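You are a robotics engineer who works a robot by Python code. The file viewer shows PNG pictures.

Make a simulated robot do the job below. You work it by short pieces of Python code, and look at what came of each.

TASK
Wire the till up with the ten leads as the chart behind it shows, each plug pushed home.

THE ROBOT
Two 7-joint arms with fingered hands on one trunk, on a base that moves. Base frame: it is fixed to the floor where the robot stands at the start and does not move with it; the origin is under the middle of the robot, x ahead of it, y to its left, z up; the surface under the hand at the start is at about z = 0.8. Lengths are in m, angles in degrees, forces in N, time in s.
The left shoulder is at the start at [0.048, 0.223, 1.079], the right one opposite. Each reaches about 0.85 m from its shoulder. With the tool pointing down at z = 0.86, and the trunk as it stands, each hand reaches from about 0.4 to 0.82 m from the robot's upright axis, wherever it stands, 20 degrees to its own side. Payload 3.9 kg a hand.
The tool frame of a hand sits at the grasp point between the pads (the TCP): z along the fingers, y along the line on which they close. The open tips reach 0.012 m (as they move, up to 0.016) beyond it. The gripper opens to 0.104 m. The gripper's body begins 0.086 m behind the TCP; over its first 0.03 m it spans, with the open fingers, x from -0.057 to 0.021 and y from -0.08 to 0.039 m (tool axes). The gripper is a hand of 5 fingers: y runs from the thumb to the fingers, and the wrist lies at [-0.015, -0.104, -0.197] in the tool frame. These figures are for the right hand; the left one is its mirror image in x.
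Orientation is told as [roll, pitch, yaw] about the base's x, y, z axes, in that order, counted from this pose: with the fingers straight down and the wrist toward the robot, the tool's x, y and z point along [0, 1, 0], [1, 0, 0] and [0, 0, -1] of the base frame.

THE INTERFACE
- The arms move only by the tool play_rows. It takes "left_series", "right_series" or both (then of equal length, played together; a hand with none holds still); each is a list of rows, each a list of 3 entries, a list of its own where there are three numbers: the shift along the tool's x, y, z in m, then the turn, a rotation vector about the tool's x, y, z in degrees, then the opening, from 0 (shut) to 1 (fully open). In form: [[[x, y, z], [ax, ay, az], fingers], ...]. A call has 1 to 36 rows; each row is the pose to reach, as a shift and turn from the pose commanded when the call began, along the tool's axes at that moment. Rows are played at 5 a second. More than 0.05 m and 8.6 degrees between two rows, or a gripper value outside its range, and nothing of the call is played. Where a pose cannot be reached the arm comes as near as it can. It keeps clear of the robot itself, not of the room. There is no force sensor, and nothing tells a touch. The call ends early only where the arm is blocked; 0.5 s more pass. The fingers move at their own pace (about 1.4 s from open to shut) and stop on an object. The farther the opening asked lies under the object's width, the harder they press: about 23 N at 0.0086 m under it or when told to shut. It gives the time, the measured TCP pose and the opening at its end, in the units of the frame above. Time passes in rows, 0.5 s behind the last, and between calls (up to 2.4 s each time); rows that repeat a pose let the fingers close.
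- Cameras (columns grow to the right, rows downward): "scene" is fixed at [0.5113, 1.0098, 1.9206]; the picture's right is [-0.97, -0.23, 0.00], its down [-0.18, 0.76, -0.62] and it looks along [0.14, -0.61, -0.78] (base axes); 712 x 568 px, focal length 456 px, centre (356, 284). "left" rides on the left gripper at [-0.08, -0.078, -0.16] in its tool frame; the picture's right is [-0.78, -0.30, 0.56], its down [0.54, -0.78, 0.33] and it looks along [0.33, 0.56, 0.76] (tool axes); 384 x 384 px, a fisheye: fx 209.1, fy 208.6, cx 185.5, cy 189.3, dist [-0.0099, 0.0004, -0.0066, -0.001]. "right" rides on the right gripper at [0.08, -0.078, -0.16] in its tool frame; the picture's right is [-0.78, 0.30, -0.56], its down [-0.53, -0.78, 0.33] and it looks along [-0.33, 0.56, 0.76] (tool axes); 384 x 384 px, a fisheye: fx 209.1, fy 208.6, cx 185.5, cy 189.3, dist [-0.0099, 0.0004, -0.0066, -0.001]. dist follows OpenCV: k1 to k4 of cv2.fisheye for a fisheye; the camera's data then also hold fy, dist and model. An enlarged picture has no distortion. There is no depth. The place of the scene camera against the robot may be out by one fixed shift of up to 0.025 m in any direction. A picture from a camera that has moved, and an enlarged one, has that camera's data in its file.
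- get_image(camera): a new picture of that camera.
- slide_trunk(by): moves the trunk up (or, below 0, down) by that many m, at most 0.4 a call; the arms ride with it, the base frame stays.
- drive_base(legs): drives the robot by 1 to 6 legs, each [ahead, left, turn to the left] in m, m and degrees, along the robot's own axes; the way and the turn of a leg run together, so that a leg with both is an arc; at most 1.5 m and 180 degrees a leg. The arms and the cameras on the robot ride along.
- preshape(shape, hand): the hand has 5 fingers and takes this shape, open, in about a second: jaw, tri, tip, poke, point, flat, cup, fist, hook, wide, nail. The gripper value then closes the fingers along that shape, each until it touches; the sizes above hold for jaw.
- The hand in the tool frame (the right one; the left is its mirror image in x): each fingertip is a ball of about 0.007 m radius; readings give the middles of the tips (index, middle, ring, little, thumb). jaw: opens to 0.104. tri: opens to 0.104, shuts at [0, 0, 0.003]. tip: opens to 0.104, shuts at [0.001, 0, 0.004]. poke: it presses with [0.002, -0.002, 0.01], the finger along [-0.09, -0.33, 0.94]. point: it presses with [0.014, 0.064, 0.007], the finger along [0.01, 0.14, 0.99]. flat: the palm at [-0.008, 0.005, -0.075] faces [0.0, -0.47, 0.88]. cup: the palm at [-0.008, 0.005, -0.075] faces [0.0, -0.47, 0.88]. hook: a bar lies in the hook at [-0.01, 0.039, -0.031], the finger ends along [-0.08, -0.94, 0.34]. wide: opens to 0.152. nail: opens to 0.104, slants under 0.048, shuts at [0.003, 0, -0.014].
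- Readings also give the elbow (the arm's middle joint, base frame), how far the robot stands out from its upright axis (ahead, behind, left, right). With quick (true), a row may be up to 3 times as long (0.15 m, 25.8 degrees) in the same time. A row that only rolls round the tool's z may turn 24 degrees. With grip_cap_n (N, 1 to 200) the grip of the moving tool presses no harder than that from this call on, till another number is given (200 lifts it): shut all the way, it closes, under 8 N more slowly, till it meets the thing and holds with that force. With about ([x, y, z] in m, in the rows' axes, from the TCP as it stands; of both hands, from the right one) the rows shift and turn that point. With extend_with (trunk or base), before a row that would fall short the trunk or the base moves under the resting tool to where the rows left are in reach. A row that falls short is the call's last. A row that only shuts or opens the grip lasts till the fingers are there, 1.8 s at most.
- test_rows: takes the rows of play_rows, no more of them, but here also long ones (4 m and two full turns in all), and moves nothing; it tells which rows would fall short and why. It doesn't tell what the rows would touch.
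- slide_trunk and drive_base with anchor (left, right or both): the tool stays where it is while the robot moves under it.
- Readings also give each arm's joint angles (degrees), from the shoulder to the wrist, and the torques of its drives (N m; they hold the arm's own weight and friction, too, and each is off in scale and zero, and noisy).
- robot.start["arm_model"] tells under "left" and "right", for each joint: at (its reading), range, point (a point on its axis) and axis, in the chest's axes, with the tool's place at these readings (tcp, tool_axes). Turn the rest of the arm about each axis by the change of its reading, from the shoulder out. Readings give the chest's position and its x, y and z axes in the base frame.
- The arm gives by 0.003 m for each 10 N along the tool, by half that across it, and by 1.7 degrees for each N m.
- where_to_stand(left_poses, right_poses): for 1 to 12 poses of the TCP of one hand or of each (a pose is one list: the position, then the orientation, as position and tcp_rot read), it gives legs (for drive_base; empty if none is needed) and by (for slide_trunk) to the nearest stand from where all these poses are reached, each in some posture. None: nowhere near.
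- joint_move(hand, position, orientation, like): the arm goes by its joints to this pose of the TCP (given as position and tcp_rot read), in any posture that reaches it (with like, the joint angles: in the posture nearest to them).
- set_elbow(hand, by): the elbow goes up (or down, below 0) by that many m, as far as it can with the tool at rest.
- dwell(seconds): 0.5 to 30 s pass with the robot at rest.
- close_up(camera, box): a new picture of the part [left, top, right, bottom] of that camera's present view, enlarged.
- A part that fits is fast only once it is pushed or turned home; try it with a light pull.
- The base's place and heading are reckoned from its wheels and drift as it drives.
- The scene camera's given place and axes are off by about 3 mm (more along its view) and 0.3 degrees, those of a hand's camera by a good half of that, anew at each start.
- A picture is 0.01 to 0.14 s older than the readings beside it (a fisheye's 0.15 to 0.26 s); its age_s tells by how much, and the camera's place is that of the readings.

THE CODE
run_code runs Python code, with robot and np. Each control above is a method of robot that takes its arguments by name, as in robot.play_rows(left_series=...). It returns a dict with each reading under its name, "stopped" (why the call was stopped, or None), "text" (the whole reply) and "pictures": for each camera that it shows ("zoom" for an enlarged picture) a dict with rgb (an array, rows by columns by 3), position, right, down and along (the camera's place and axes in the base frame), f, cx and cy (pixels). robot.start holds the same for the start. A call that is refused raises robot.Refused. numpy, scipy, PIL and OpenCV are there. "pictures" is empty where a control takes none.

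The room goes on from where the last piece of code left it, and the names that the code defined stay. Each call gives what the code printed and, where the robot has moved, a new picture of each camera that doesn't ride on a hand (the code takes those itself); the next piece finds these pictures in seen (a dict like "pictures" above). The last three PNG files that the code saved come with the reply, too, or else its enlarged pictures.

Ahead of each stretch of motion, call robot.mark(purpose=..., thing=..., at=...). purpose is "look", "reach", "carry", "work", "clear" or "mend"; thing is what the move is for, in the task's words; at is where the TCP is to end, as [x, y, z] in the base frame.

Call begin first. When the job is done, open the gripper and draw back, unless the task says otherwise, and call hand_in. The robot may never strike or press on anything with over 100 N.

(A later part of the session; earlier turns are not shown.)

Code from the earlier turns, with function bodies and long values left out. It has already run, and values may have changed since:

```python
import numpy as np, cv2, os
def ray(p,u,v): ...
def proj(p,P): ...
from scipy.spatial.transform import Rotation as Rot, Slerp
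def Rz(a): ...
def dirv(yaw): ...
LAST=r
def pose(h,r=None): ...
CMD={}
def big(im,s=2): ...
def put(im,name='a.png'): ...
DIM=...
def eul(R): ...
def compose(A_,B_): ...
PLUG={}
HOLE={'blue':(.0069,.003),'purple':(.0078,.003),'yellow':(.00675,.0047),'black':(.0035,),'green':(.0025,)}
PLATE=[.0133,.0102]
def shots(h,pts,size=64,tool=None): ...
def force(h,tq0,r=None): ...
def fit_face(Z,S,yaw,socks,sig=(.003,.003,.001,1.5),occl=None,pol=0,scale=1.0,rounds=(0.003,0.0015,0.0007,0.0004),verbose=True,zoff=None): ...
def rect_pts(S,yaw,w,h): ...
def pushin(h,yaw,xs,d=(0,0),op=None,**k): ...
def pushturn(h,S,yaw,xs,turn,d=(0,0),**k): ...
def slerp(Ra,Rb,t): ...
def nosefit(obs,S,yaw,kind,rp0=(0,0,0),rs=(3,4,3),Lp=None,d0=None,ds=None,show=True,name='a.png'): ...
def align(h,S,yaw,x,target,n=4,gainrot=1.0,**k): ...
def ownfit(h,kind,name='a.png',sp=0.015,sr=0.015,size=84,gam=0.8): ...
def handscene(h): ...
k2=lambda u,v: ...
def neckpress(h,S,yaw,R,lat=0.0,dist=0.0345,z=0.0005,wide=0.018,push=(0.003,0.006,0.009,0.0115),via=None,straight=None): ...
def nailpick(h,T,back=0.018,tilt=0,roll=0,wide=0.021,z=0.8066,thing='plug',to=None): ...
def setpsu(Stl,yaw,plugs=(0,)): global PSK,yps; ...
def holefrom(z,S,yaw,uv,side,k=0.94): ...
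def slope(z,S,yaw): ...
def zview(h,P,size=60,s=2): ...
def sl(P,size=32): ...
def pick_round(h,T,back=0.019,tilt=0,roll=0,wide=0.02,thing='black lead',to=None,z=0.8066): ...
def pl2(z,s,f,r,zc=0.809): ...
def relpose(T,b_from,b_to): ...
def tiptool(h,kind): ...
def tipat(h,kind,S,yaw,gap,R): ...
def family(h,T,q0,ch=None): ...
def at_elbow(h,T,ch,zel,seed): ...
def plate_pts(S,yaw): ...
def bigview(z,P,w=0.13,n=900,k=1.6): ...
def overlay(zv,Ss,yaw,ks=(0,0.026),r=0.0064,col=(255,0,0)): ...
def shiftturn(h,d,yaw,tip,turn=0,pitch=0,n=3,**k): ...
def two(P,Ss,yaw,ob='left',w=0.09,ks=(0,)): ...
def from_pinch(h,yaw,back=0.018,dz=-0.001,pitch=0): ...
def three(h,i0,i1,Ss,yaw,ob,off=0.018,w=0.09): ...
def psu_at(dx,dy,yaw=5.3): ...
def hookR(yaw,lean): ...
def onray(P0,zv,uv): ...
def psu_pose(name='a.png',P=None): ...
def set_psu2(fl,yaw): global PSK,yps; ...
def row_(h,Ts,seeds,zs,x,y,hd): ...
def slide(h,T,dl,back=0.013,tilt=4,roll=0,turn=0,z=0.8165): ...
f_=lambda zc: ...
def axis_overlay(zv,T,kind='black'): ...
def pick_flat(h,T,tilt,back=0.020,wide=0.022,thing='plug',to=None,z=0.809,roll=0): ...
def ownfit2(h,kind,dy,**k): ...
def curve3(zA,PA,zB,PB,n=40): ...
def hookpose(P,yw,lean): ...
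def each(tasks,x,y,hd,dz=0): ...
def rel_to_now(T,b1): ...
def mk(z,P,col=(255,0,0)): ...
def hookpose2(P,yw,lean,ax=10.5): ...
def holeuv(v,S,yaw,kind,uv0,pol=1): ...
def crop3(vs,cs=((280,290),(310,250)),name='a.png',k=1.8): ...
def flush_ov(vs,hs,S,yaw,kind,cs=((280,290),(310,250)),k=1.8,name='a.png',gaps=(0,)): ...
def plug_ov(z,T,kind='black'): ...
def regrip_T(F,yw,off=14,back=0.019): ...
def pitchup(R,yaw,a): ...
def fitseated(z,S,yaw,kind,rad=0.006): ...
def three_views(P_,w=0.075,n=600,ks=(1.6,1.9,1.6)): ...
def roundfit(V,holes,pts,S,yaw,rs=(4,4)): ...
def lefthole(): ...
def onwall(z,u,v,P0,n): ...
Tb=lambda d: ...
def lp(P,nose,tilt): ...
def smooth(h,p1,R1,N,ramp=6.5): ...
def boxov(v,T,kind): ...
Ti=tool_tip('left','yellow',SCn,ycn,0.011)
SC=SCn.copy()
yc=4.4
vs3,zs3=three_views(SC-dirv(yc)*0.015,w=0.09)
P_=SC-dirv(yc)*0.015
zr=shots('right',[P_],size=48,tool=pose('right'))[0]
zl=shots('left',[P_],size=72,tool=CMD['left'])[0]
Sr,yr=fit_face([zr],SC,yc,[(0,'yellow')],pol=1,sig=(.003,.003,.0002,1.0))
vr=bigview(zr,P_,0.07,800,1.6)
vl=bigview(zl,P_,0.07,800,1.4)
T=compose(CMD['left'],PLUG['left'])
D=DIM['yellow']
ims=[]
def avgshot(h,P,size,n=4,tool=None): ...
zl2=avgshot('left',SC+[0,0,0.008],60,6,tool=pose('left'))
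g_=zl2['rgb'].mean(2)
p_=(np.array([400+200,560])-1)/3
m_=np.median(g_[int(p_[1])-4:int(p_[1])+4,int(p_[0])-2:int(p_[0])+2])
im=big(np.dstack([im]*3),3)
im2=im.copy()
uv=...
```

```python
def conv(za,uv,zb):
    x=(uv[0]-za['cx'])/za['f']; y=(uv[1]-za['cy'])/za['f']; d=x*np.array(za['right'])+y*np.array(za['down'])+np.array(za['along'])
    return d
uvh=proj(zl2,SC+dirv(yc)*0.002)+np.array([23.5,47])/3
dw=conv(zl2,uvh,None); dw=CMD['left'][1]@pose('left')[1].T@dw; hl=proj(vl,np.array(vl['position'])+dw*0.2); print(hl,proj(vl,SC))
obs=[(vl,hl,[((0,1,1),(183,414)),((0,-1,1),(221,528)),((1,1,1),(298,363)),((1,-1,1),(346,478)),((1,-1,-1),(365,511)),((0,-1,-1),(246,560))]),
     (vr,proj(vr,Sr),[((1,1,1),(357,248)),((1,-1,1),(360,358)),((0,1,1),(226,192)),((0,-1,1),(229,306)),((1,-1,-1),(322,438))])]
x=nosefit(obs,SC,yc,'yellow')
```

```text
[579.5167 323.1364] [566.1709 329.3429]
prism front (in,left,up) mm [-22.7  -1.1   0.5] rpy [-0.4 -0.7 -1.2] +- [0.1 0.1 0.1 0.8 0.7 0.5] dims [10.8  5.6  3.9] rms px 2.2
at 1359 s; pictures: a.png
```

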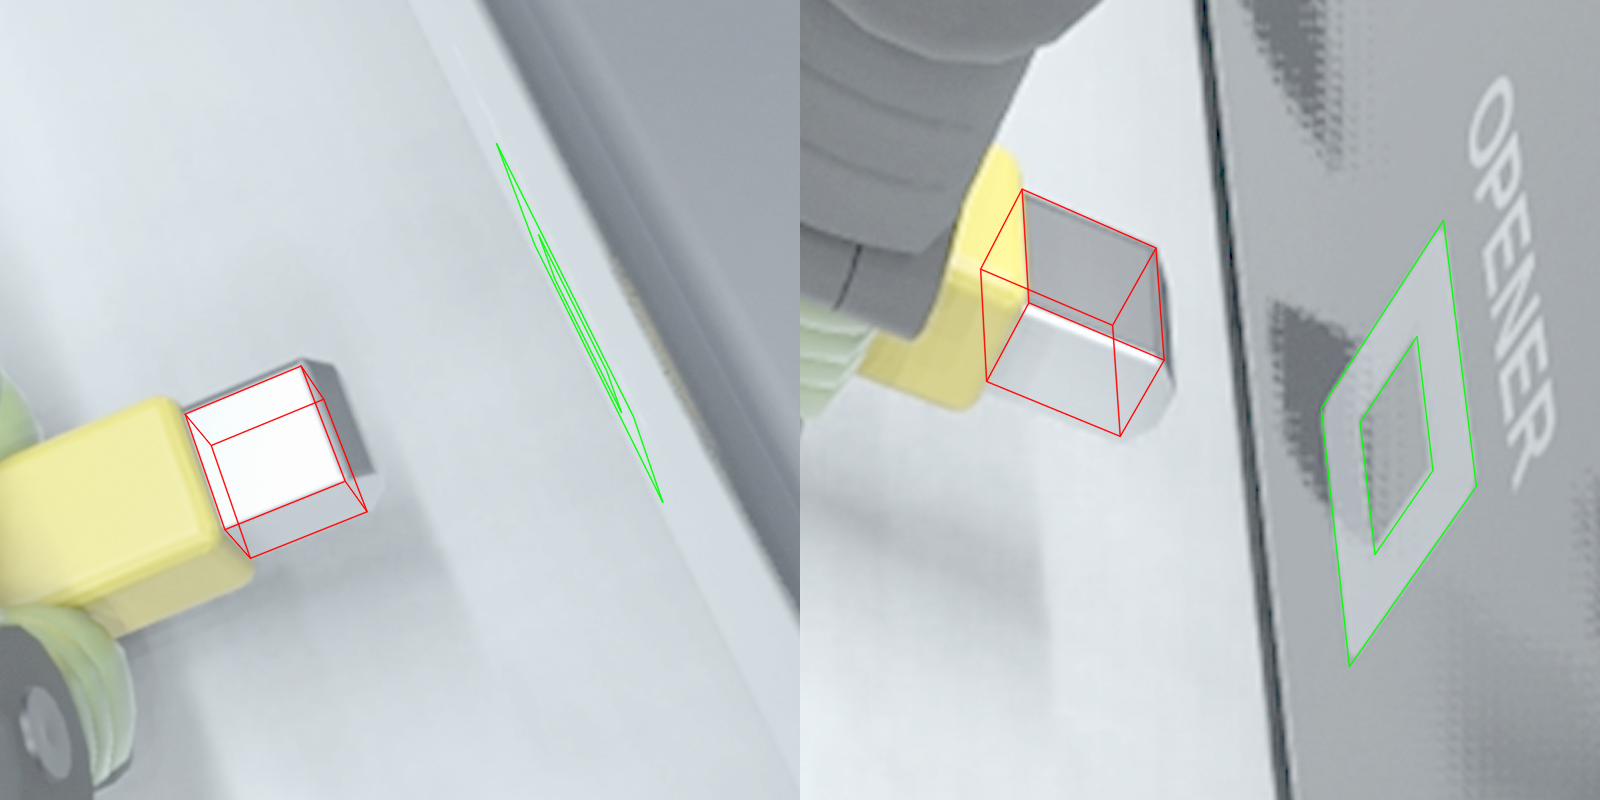

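```python
robot.mark(purpose='work',thing='yellow lead plug into the cash box OPENER',at=[float(v) for v in Ti[0]+dirv(yc)*0.024])
align('left',SC,yc,x,(-4.5,0,0),n=5,gainrot=0.7,quiet=True)
print(pose('left')[0]-CMD['left'][0])
def cashview(name='a.png'):
    P_=SC-dirv(yc)*0.006
    zr=shots('right',[P_],size=48,tool=pose('right'))[0]; zs=sl(P_,24)
    vr=bigview(zr,P_,0.06,800,1.6); vs=bigview(zs,P_,0.06,800,1.6); put(np.hstack([vs['rgb'],vr['rgb']]),name); return vs,vr
vs,vr=cashview()
```

```text
[ 0.0007 -0.0034 -0.0001]
at 1360 s; pictures: scene, a.png
```

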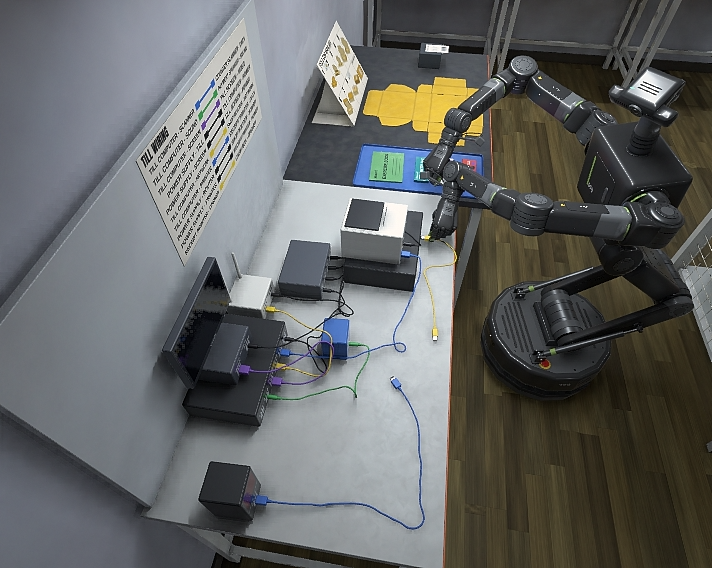

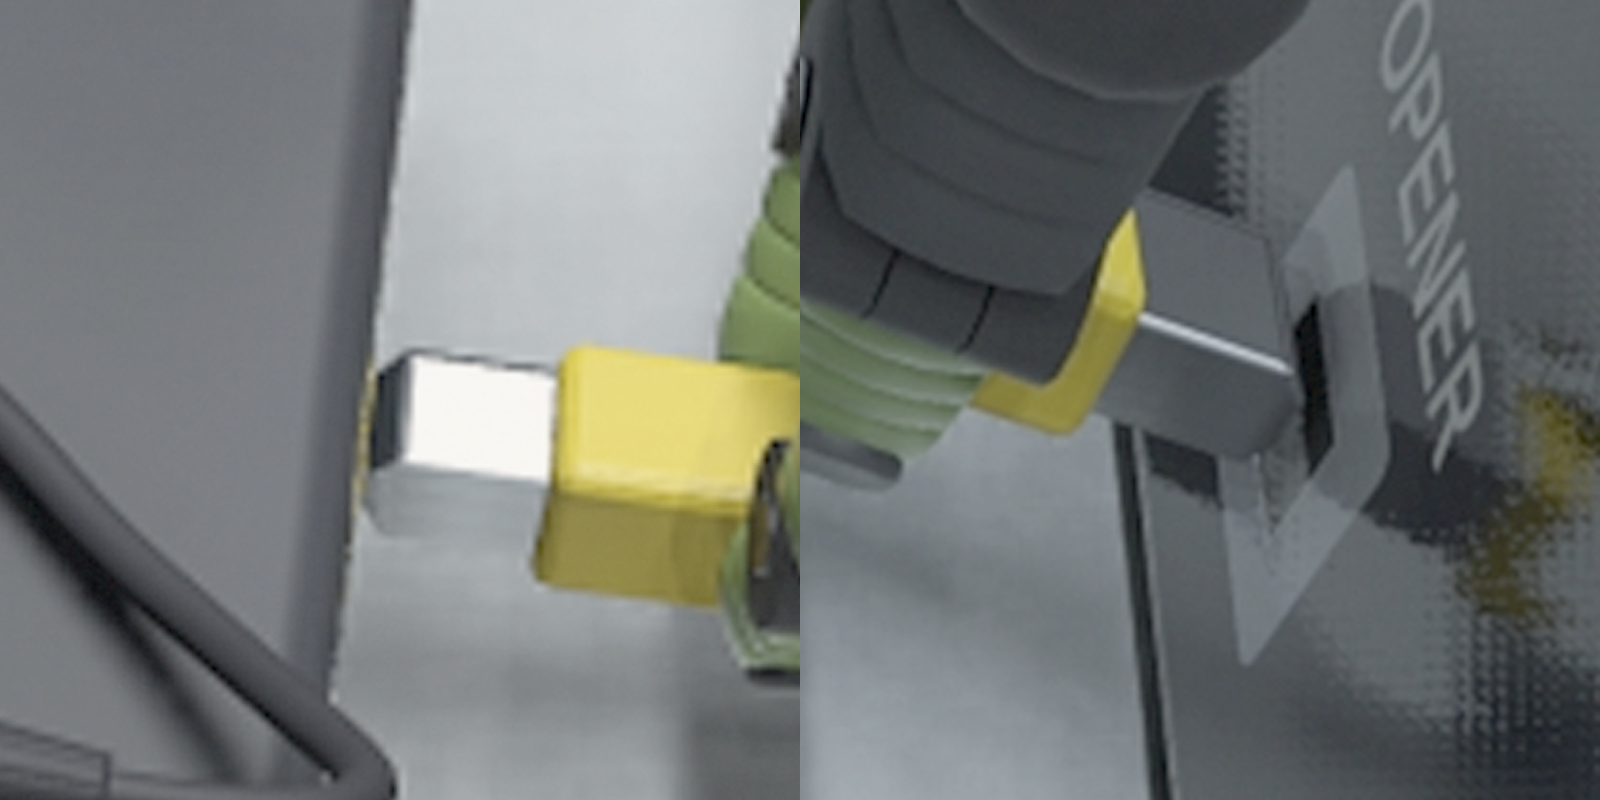

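```python
obs=[(vr,proj(vr,Sr),[((1,1,1),(465,238)),((1,-1,1),(478,368)),((0,-1,1),(341,314)),((1,-1,-1),(440,456)),((0,-1,-1),(292,410))])]
x2=nosefit(obs,SC,yc,'yellow',d0=(-0.0045,0,0),ds=(1,1,0.7))
Q=Rz(yc); print(np.round([proj(vs,SC+Q@np.array([a,b*0.0056,0.004])) for a in (-0.0045,-0.0155) for b in (-1,1)]))
```

```text
prism front (in,left,up) mm [-4.7  1.6  0.9] rpy [-2.9 -4.7 -0.8] +- [0.3 0.6 0.5 1.1 0.8 0.9] dims [10.1  5.8  3.8] rms px 2.1
[[391. 306.]
 [381. 413.]
 [540. 322.]
 [531. 430.]]
at 1360 s; pictures: a.png
```

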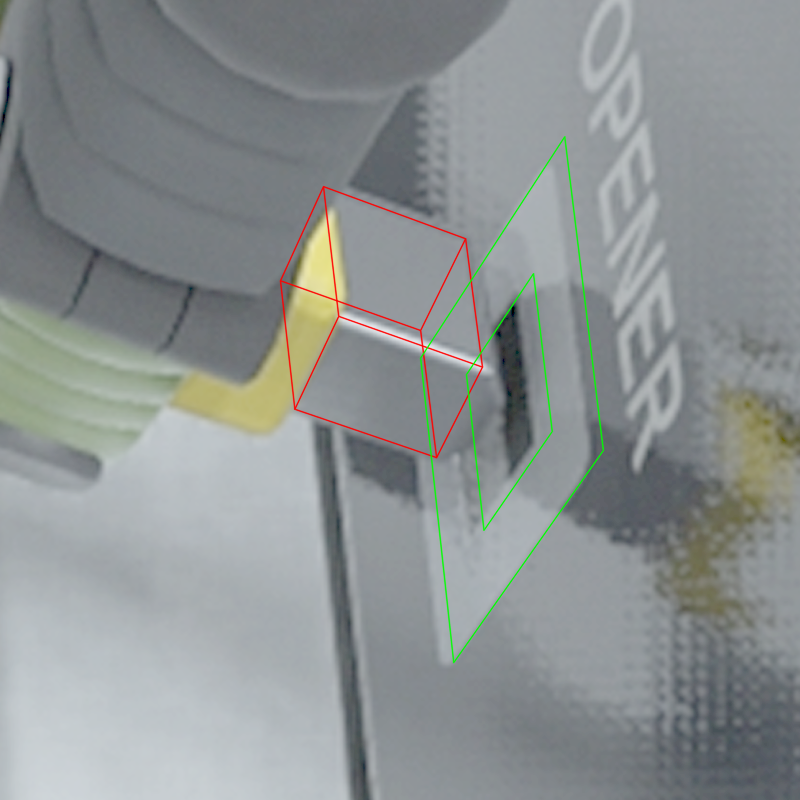

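```python
P_=SC-dirv(yc)*0.006
zr=avgshot('right',P_,48,4,tool=pose('right')); zr['rgb']=zr['rgb'].astype(np.uint8)
Sr2,_=fit_face([zr],Sr,yc,[(0,'yellow')],pol=1,sig=(.003,.003,.0002,0.3))
vr=bigview(zr,P_,0.045,800,1.6); g_=vr['rgb'].mean(2); im=np.clip((g_-70)*2.8,0,255).astype(np.uint8); im=np.dstack([im]*3).copy()
for wh in (PLATE,HOLE['yellow']): cv2.polylines(im,[np.round(proj(vr,rect_pts(Sr2,yc,*wh))*8).astype(np.int32)],True,(0,255,0),1,cv2.LINE_AA,3)
vs0=bigview(zs3[0],SC-dirv(yc)*0.015,0.06,800,1.6); vs=bigview(sl(P_,24),SC-dirv(yc)*0.015,0.06,800,1.6)
put(im,'a.png'); put(np.hstack([vs0['rgb'],vs['rgb']]),'b.png')
```

```text
face [ 0.5364 -0.0687  0.8252] yaw 4.5 moved mm [-1. -2. -0.] n 167 rms 0.09
at 1360 s; pictures: a.png, b.png
```

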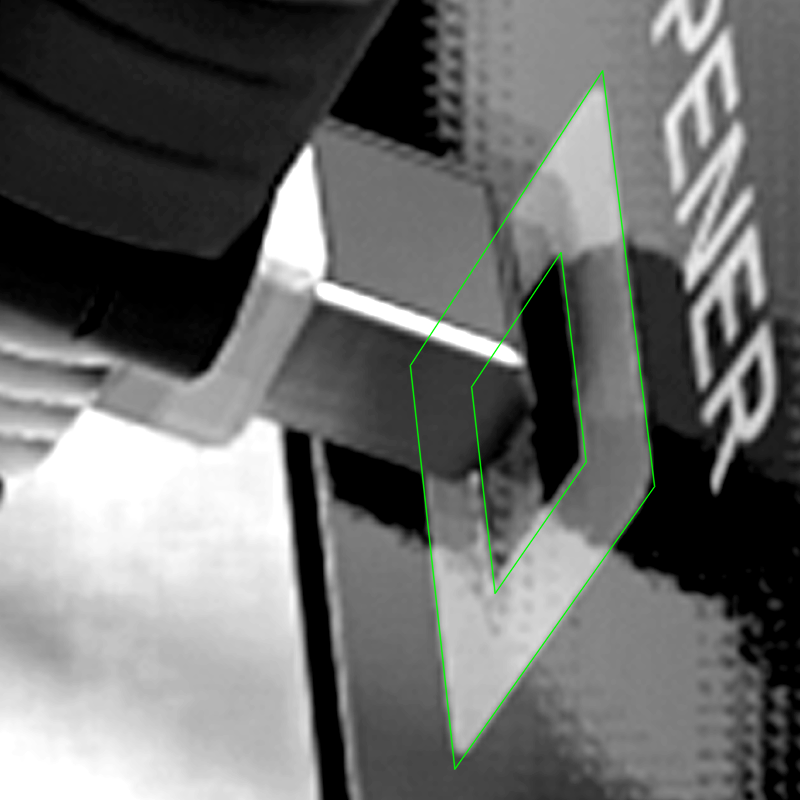

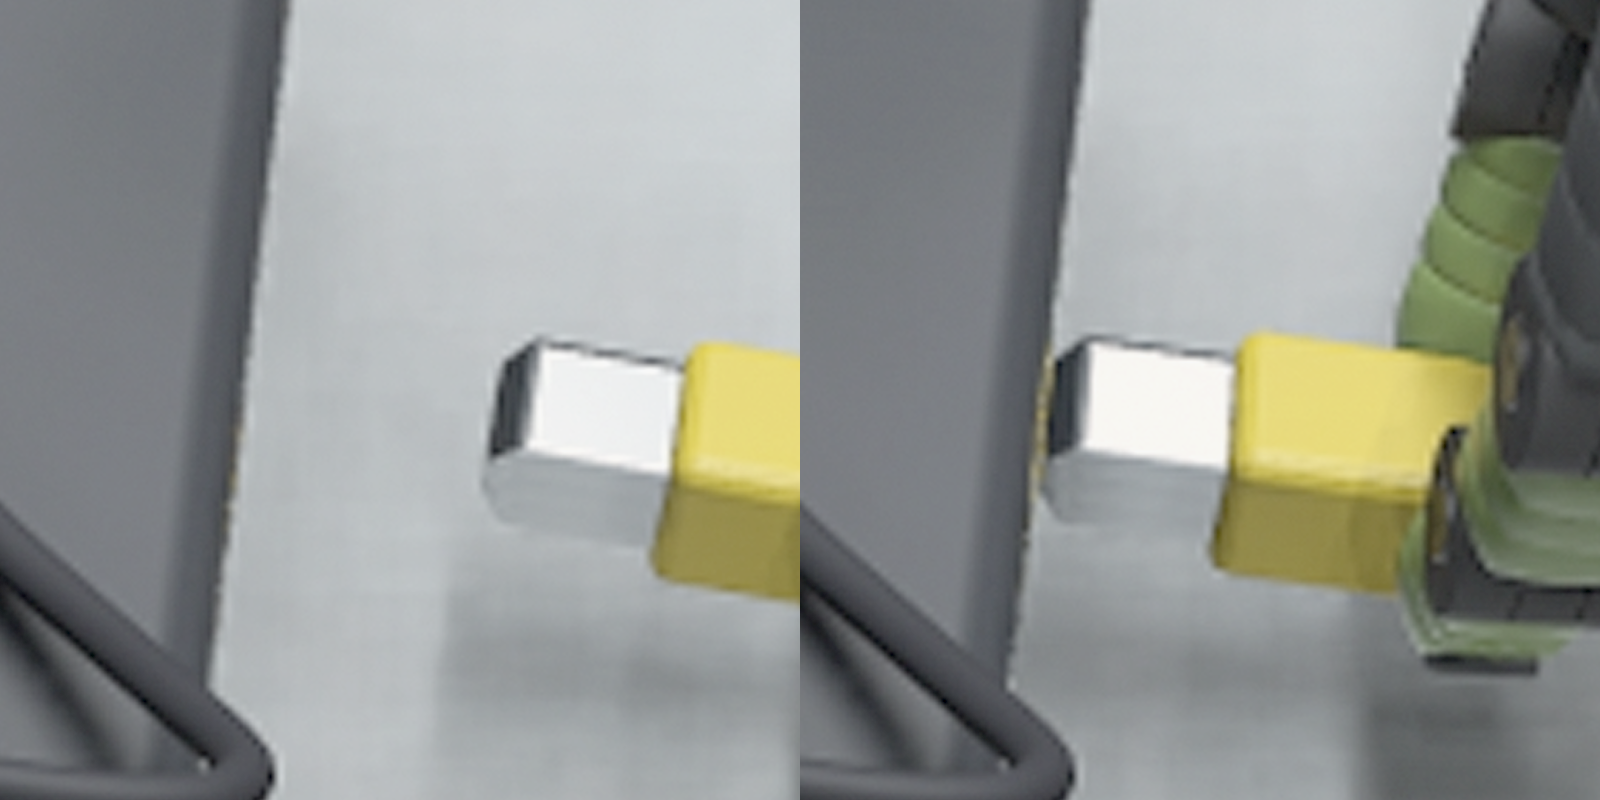

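```python
Rp=Rz(yc)@Rot.from_euler('xyz',x[3:6],degrees=True).as_matrix(); c0=SC+Rz(yc)@x[:3]*0.001
pr=np.array([proj(vs0,c0+Rp@np.array([0,b*x[7],x[8]])*0.001) for b in (-1,1)]); off=(np.array([[541,342],[527,453]])-pr).mean(0); print(off)
hs_=proj(vs0,SC)+off; hs_=proj(vs,SC)+off
obs=[(vs,hs_,[((1,-1,1),(290,342)),((1,1,1),(279,453)),((0,-1,1),(437,362)),((0,1,1),(427,470))]),
     (vr,proj(vr,Sr2),[((1,1,1),(486,182)),((1,-1,1),(507,353)),((0,-1,1),(322,288)),((1,-1,-1),(452,479)),((0,-1,-1),(255,416))])]
x2=nosefit(obs,SC,yc,'yellow')
```

```text
[21.3807 38.1199]
prism front (in,left,up) mm [-4.1  2.5  1.6] rpy [-2.4 -4.4  1.6] +- [0.1 0.1 0.1 0.5 0.4 0.4] dims [10.5  5.6  4. ] rms px 3.2
at 1360 s; pictures: a.png
```

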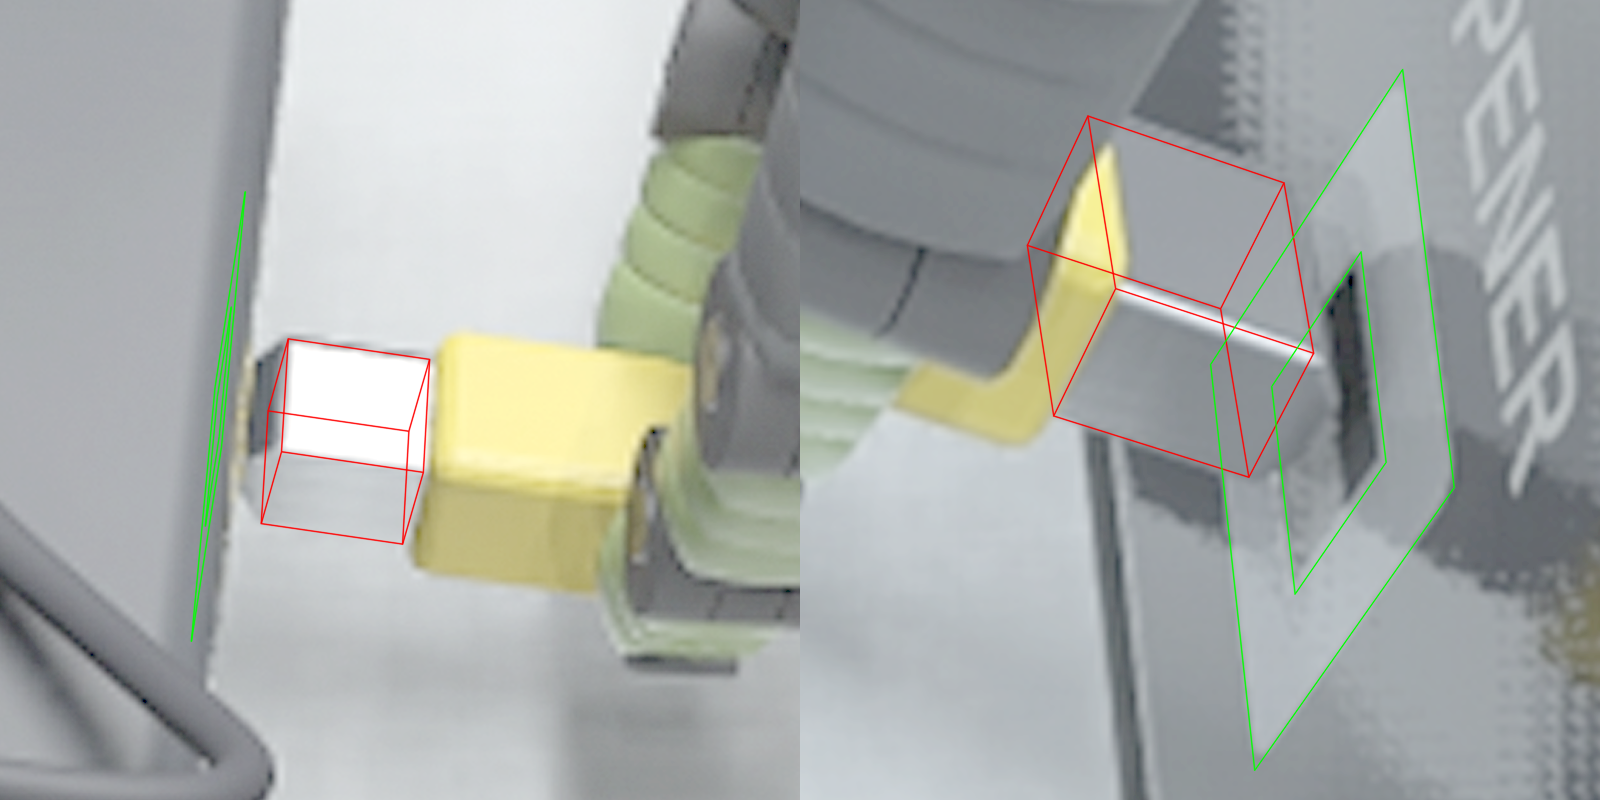

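```python
P0=PLUG['left']; T=ownfit('left','yellow',name='a.png',sp=0.05)
print(np.round(eul(P0[1].T@PLUG['left'][1]),1), np.round(P0[1].T@(PLUG['left'][0]-P0[0])*1000,1)); print(Rz(-yc)@(T[0]-SC)*1000)
print(LAST['left_tcp_rot'],Rot.from_matrix(pose('left')[1]@CMD['left'][1].T).as_rotvec(degrees=True),LAST['left_fingertips'])
```

```text
yellow front [ 0.5209 -0.0702  0.8246] rpy [0.1 0.6 7.9] (318, 0.29) pinch in plug frame [-18.6   0.5   1.6]
[-0.1  0.1  2.8] [ 0.4  1.1 -0.1]
[-14.136    1.7364  -0.5578]
[-13.0, -1.4, 97.3] [ 0.1663 -0.1846 -0.3136] [[-0.0008, 0.0118, 0.0035], [0.0089, -0.002, -0.0588], [0.025, -0.0047, -0.0658], [0.0369, -0.0054, -0.0703], [-0.0018, -0.0128, 0.0024]]
at 1360 s; pictures: a.png
```

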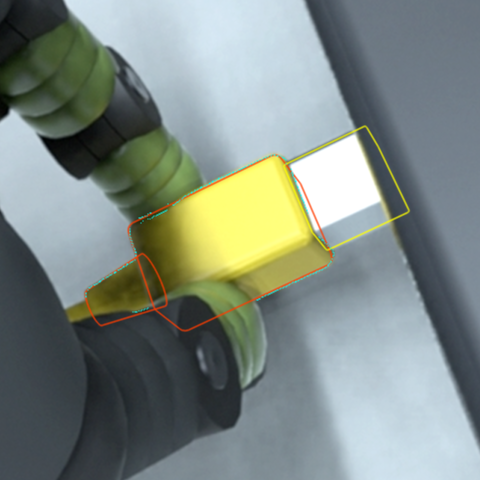

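```python
align('left',SC,yc,x2,(-4.1,0.2,0.1),n=3,gainrot=0.75,quiet=True)
def cashfit_views():
    global vr,vs,Sr2
    P_=SC-dirv(yc)*0.006
    zr=avgshot('right',P_,48,3,tool=pose('right')); zr['rgb']=zr['rgb'].astype(np.uint8)
    Sr2,_=fit_face([zr],Sr2,yc,[(0,'yellow')],pol=1,sig=(.003,.003,.0002,0.3))
    vr=bigview(zr,P_,0.045,800,1.6); g_=vr['rgb'].mean(2); im=np.clip((g_-70)*2.8,0,255).astype(np.uint8); im=np.dstack([im]*3).copy()
    for wh in (PLATE,HOLE['yellow']): cv2.polylines(im,[np.round(proj(vr,rect_pts(Sr2,yc,*wh))*8).astype(np.int32)],True,(0,255,0),1,cv2.LINE_AA,3)
    vs=bigview(sl(P_,24),SC-dirv(yc)*0.015,0.06,800,1.6); put(np.hstack([vs['rgb'],im]),'a.png')
cashfit_views()
```

```text
face [ 0.5363 -0.0695  0.8252] yaw 4.5 moved mm [-0.1 -0.8  0. ] n 154 rms 0.10
at 1361 s; pictures: scene, a.png
```

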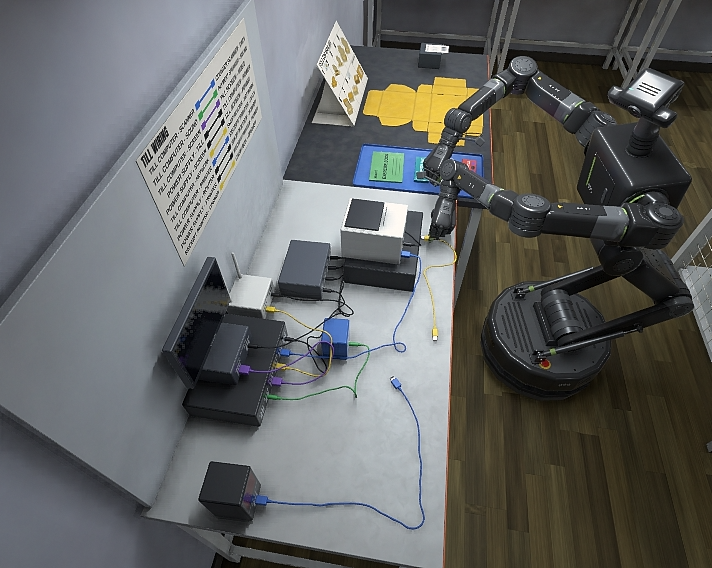

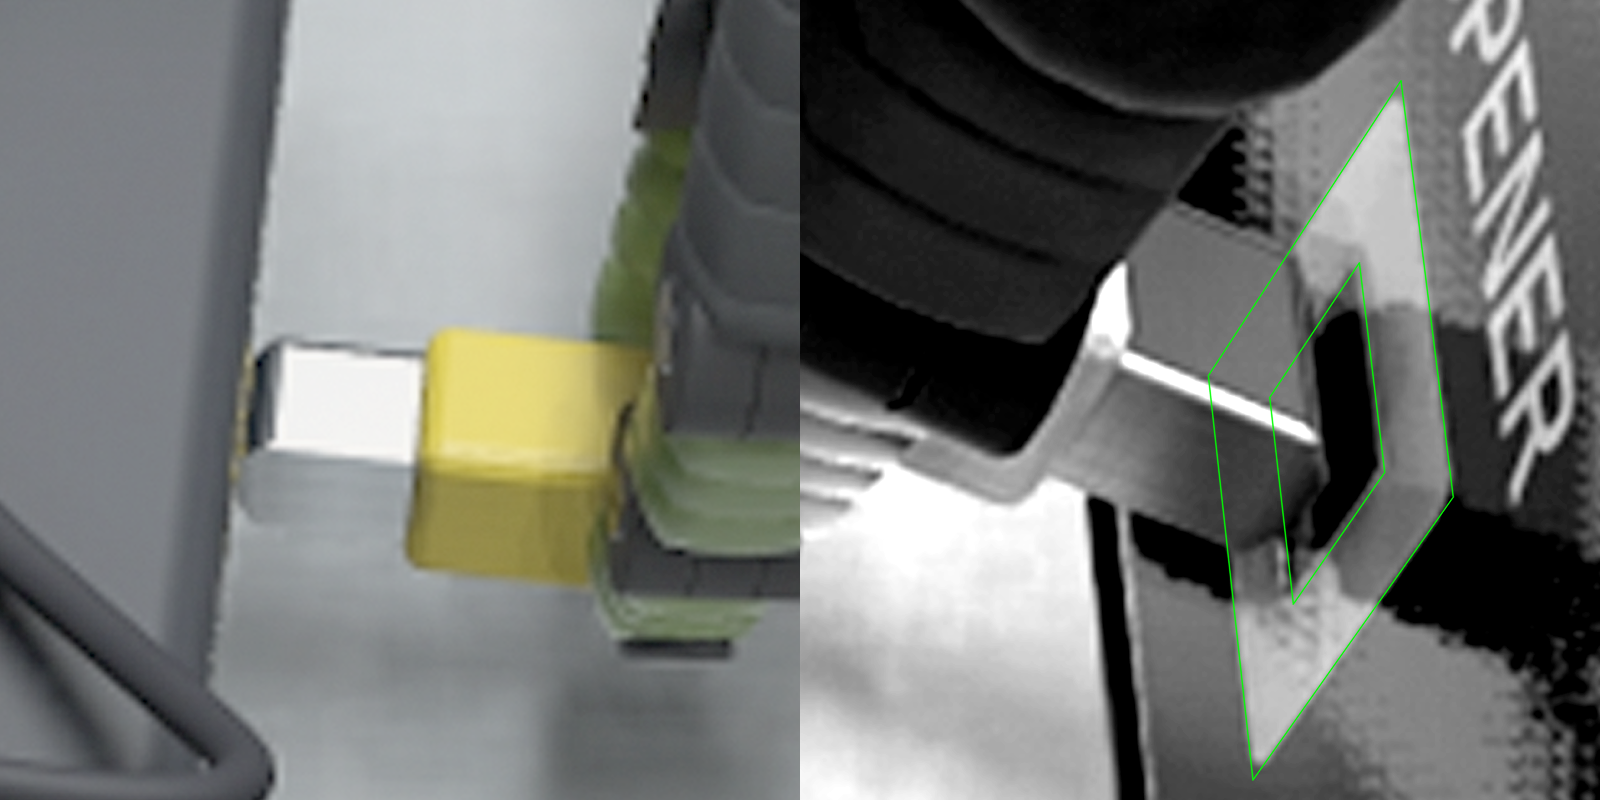

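```python
obs=[(vs,proj(vs,SC)+off,[((1,-1,1),(281,344)),((1,1,1),(270,453)),((0,-1,1),(425,358)),((0,1,1),(416,465))]),
     (vr,proj(vr,Sr2),[((1,1,1),(480,247)),((1,-1,1),(503,432)),((0,-1,1),(320,357)),((1,-1,-1),(438,548)),((0,-1,-1),(245,473))])]
x3=nosefit(obs,SC,yc,'yellow')
```

```text
prism front (in,left,up) mm [-3.7  0.9 -0.3] rpy [-0.3 -1.   1.4] +- [0.1 0.1 0.1 0.5 0.4 0.4] dims [10.5  5.8  3.9] rms px 2.7
at 1361 s; pictures: a.png
```

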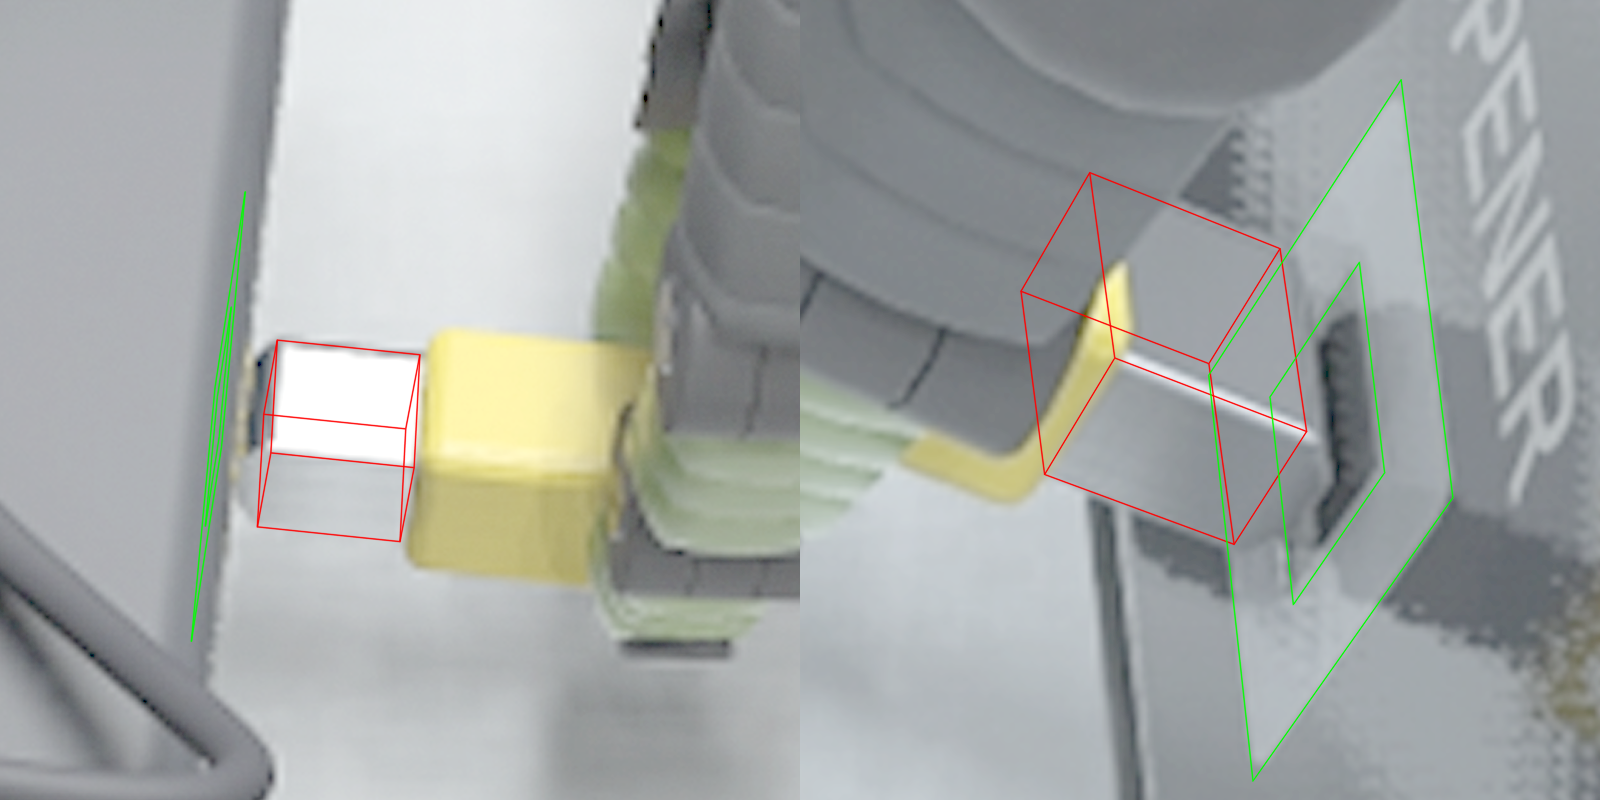

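```python
tqA=np.array(LAST['left_joint torques']); pA=pose('left')[0].copy()
pushin('left',yc,[0.002,0.005,0.008,0.010],d=(-0.0007,0.0001))
cashfit_views()
```

```text
force [ 1.6 -0.4 -1.1] moved mm [ 9.1 -0.5 -0.8] lag mm [ 0.  -0.3 -0.5] tips [-0.0016, 0.012, 0.0043] [0.0013, -0.0109, 0.0023]
face [ 0.536  -0.0714  0.8252] yaw 4.5 moved mm [-0.3 -1.9 -0. ] n 138 rms 0.10
at 1363 s; pictures: scene, a.png
```

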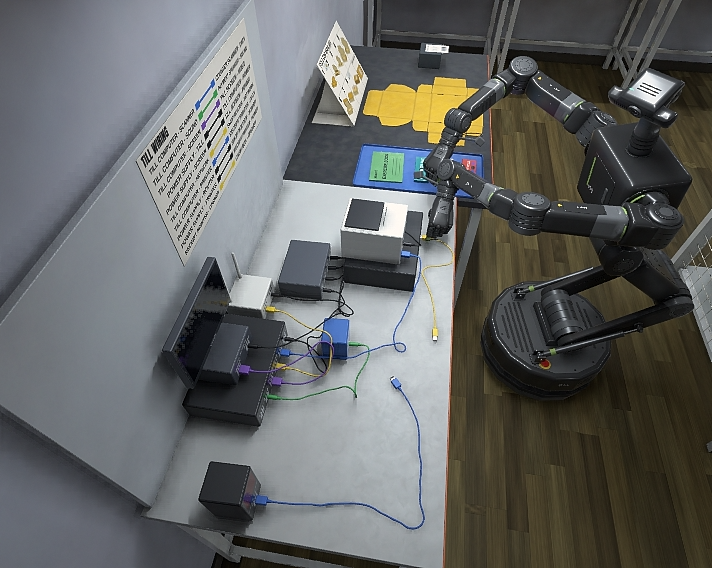

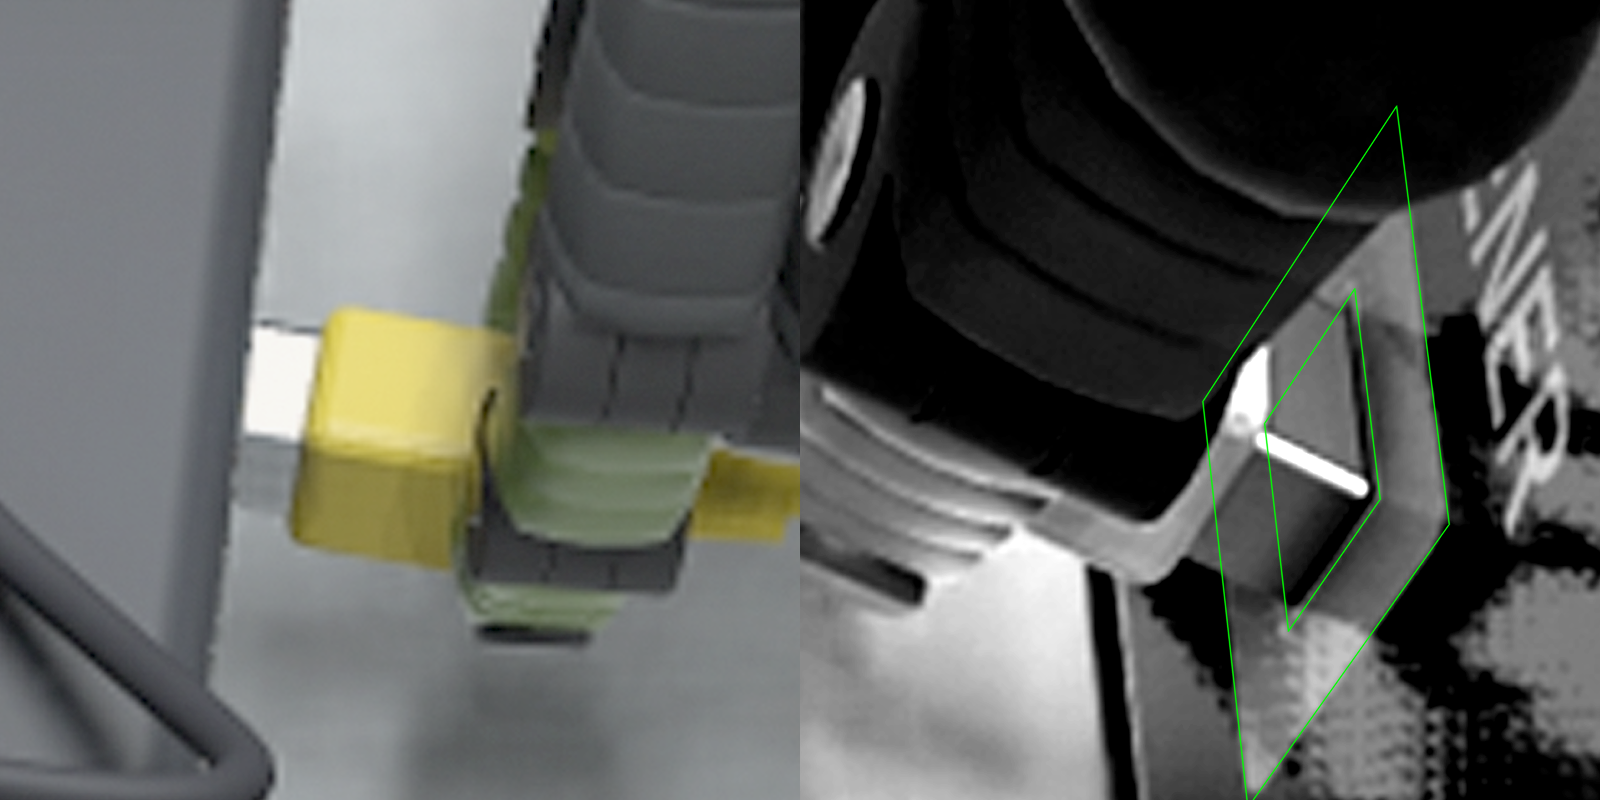

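```python
pushin('left',yc,[0.003,0.006,0.008,0.009],d=(-0.0003,0))
print('total',np.round(Rz(-yc)@force('left',tqA),1))
cashfit_views()
```

```text
force [11.5 -1.5 -1.8] moved mm [ 5.2 -0.1  0.9] lag mm [-3.8 -0.1  0.4] tips [-0.0009, 0.0121, 0.0041] [0.0033, -0.0112, 0.0021]
total [13.  -1.8 -2.9]
face [ 0.5344 -0.0699  0.8252] yaw 4.4 moved mm [-1.6  1.5  0. ] n 77 rms 0.09
at 1364 s; pictures: scene, a.png
```

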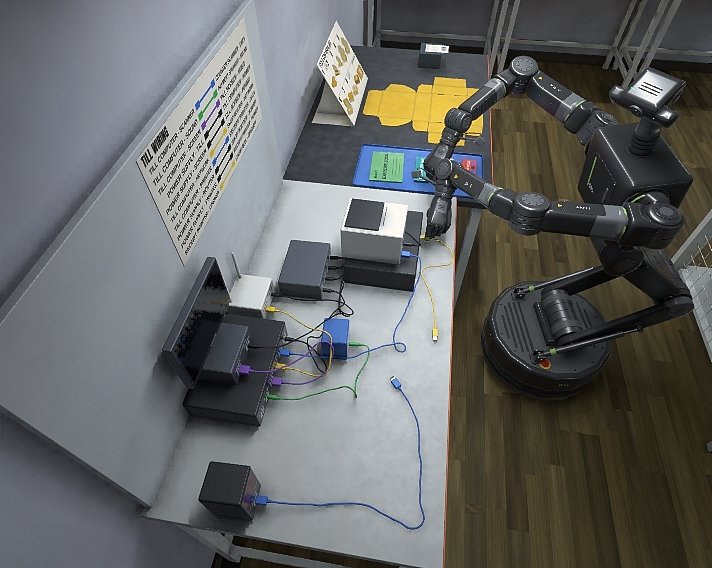

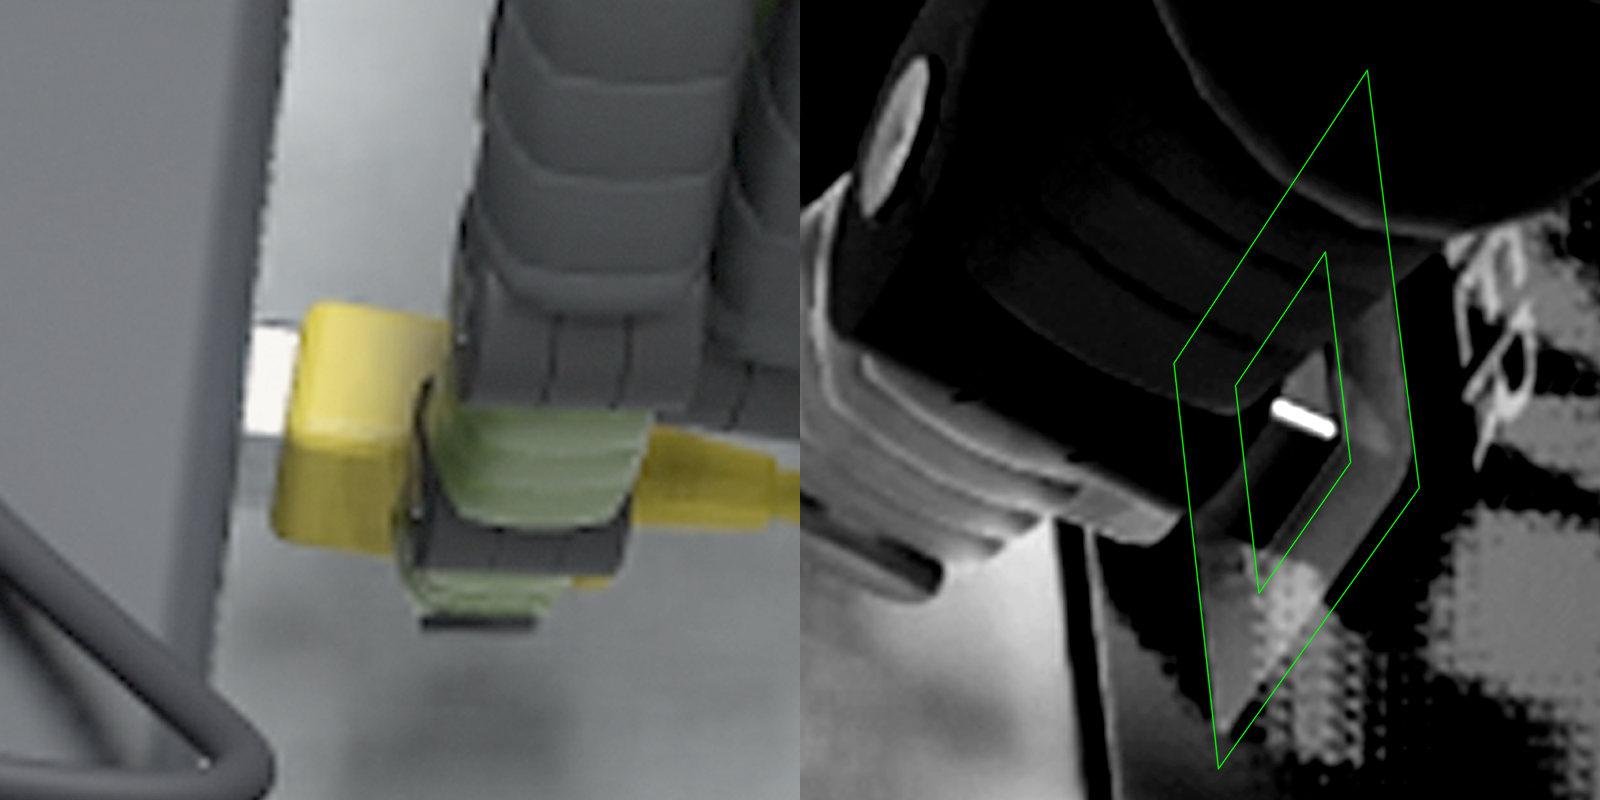

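```python
pushturn('left',SC,yc,[0.001,0.002,0.003],3.0,d=(0,0.0005))
print('total',np.round(Rz(-yc)@force('left',tqA),1),LAST['left_joint angles'])
cashfit_views()
```

```text
force [-2.2  0.6  0.3] moved mm [ 4.3 -2.2  0.1] lag mm [-2.5 -1.3  0. ] tips [-0.0009, 0.0121, 0.0041] [0.0033, -0.0112, 0.0021]
total [10.9 -0.9 -2.3] [95.6, -12.2, -97.8, 42.9, 59.8, -107.6, 137.9]
face [ 0.5351 -0.0685  0.8252] yaw 4.4 moved mm [0.7 1.3 0. ] n 58 rms 0.07
at 1365 s; pictures: scene, a.png
```

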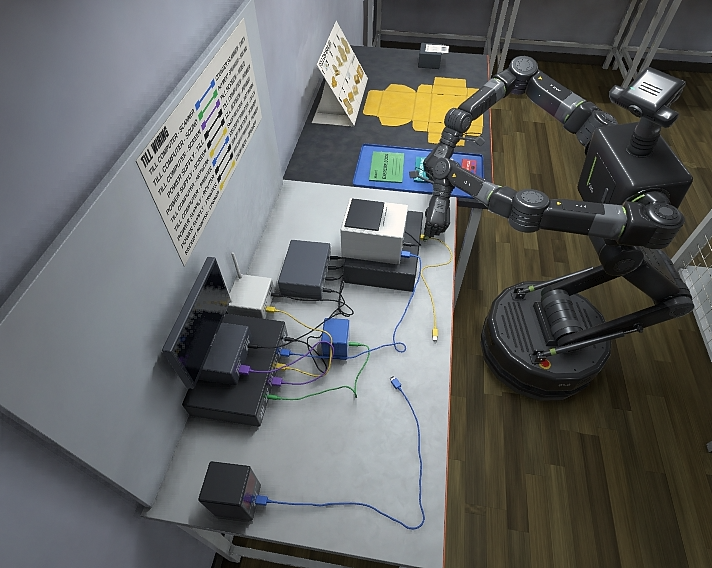

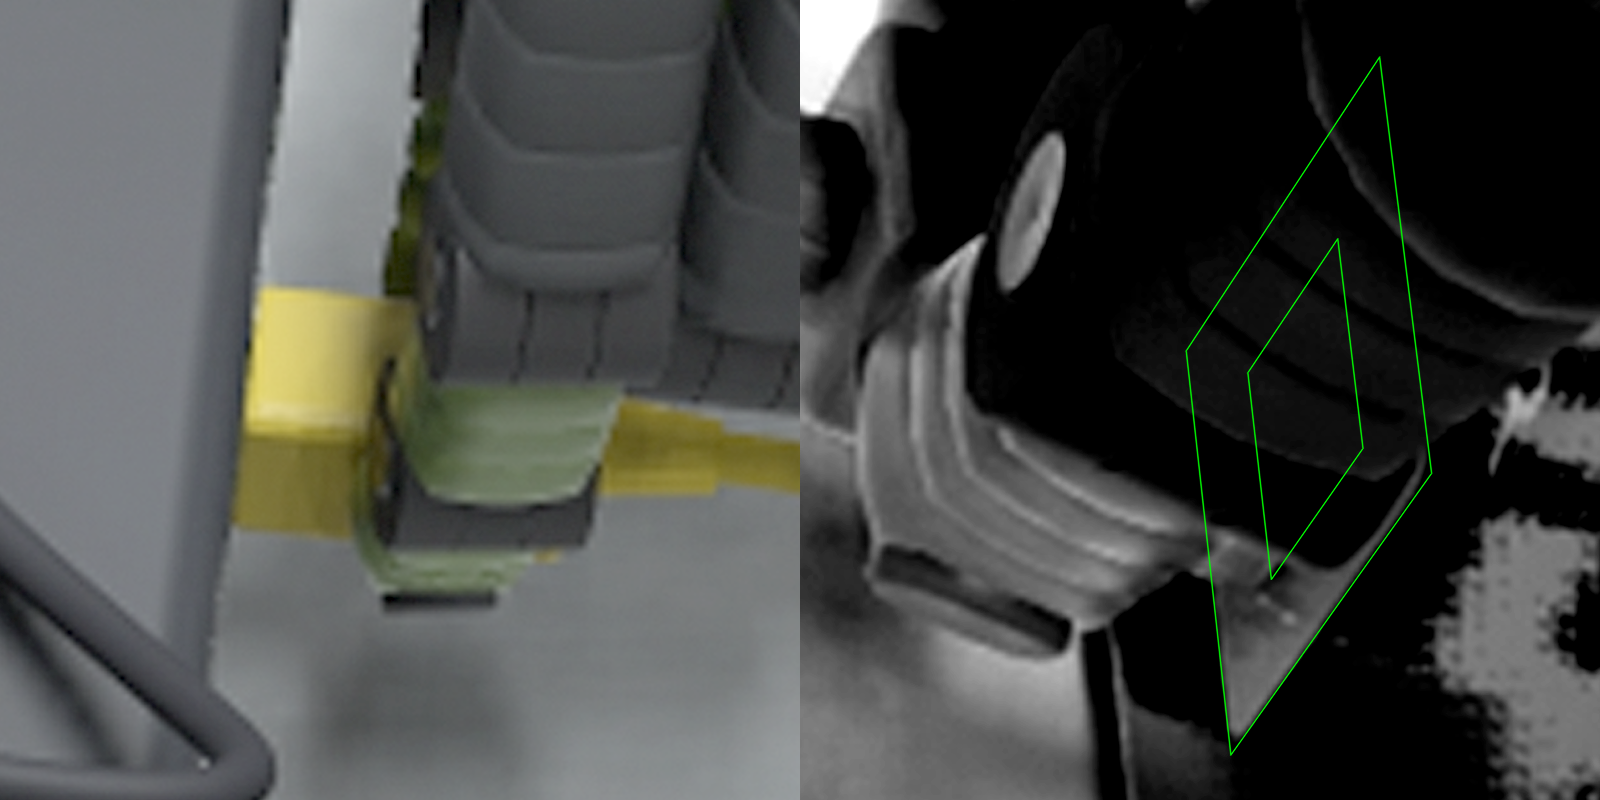

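```python
pushturn('left',SC,yc,[0.001,0.002],0.7)
print('total',np.round(Rz(-yc)@force('left',tqA),1),LAST['left_joint angles'])
vs_old=vs; cashfit_views(); put(np.hstack([vs_old['rgb'],vs['rgb']]),'a.png')
```

```text
force [ 5.5 -0.2 -0.7] moved mm [ 1.1 -0.5 -0.5] lag mm [-3.5 -1.6 -0.5] tips [-0.0009, 0.0121, 0.0041] [0.0033, -0.0112, 0.0021]
total [16.4 -1.1 -2.9] [95.4, -13.4, -97.8, 40.2, 59.9, -107.6, 137.2]
face [ 0.5347 -0.0687  0.8252] yaw 4.4 moved mm [-0.4 -0.2 -0. ] n 67 rms 0.09
at 1365 s; pictures: scene, a.png
```

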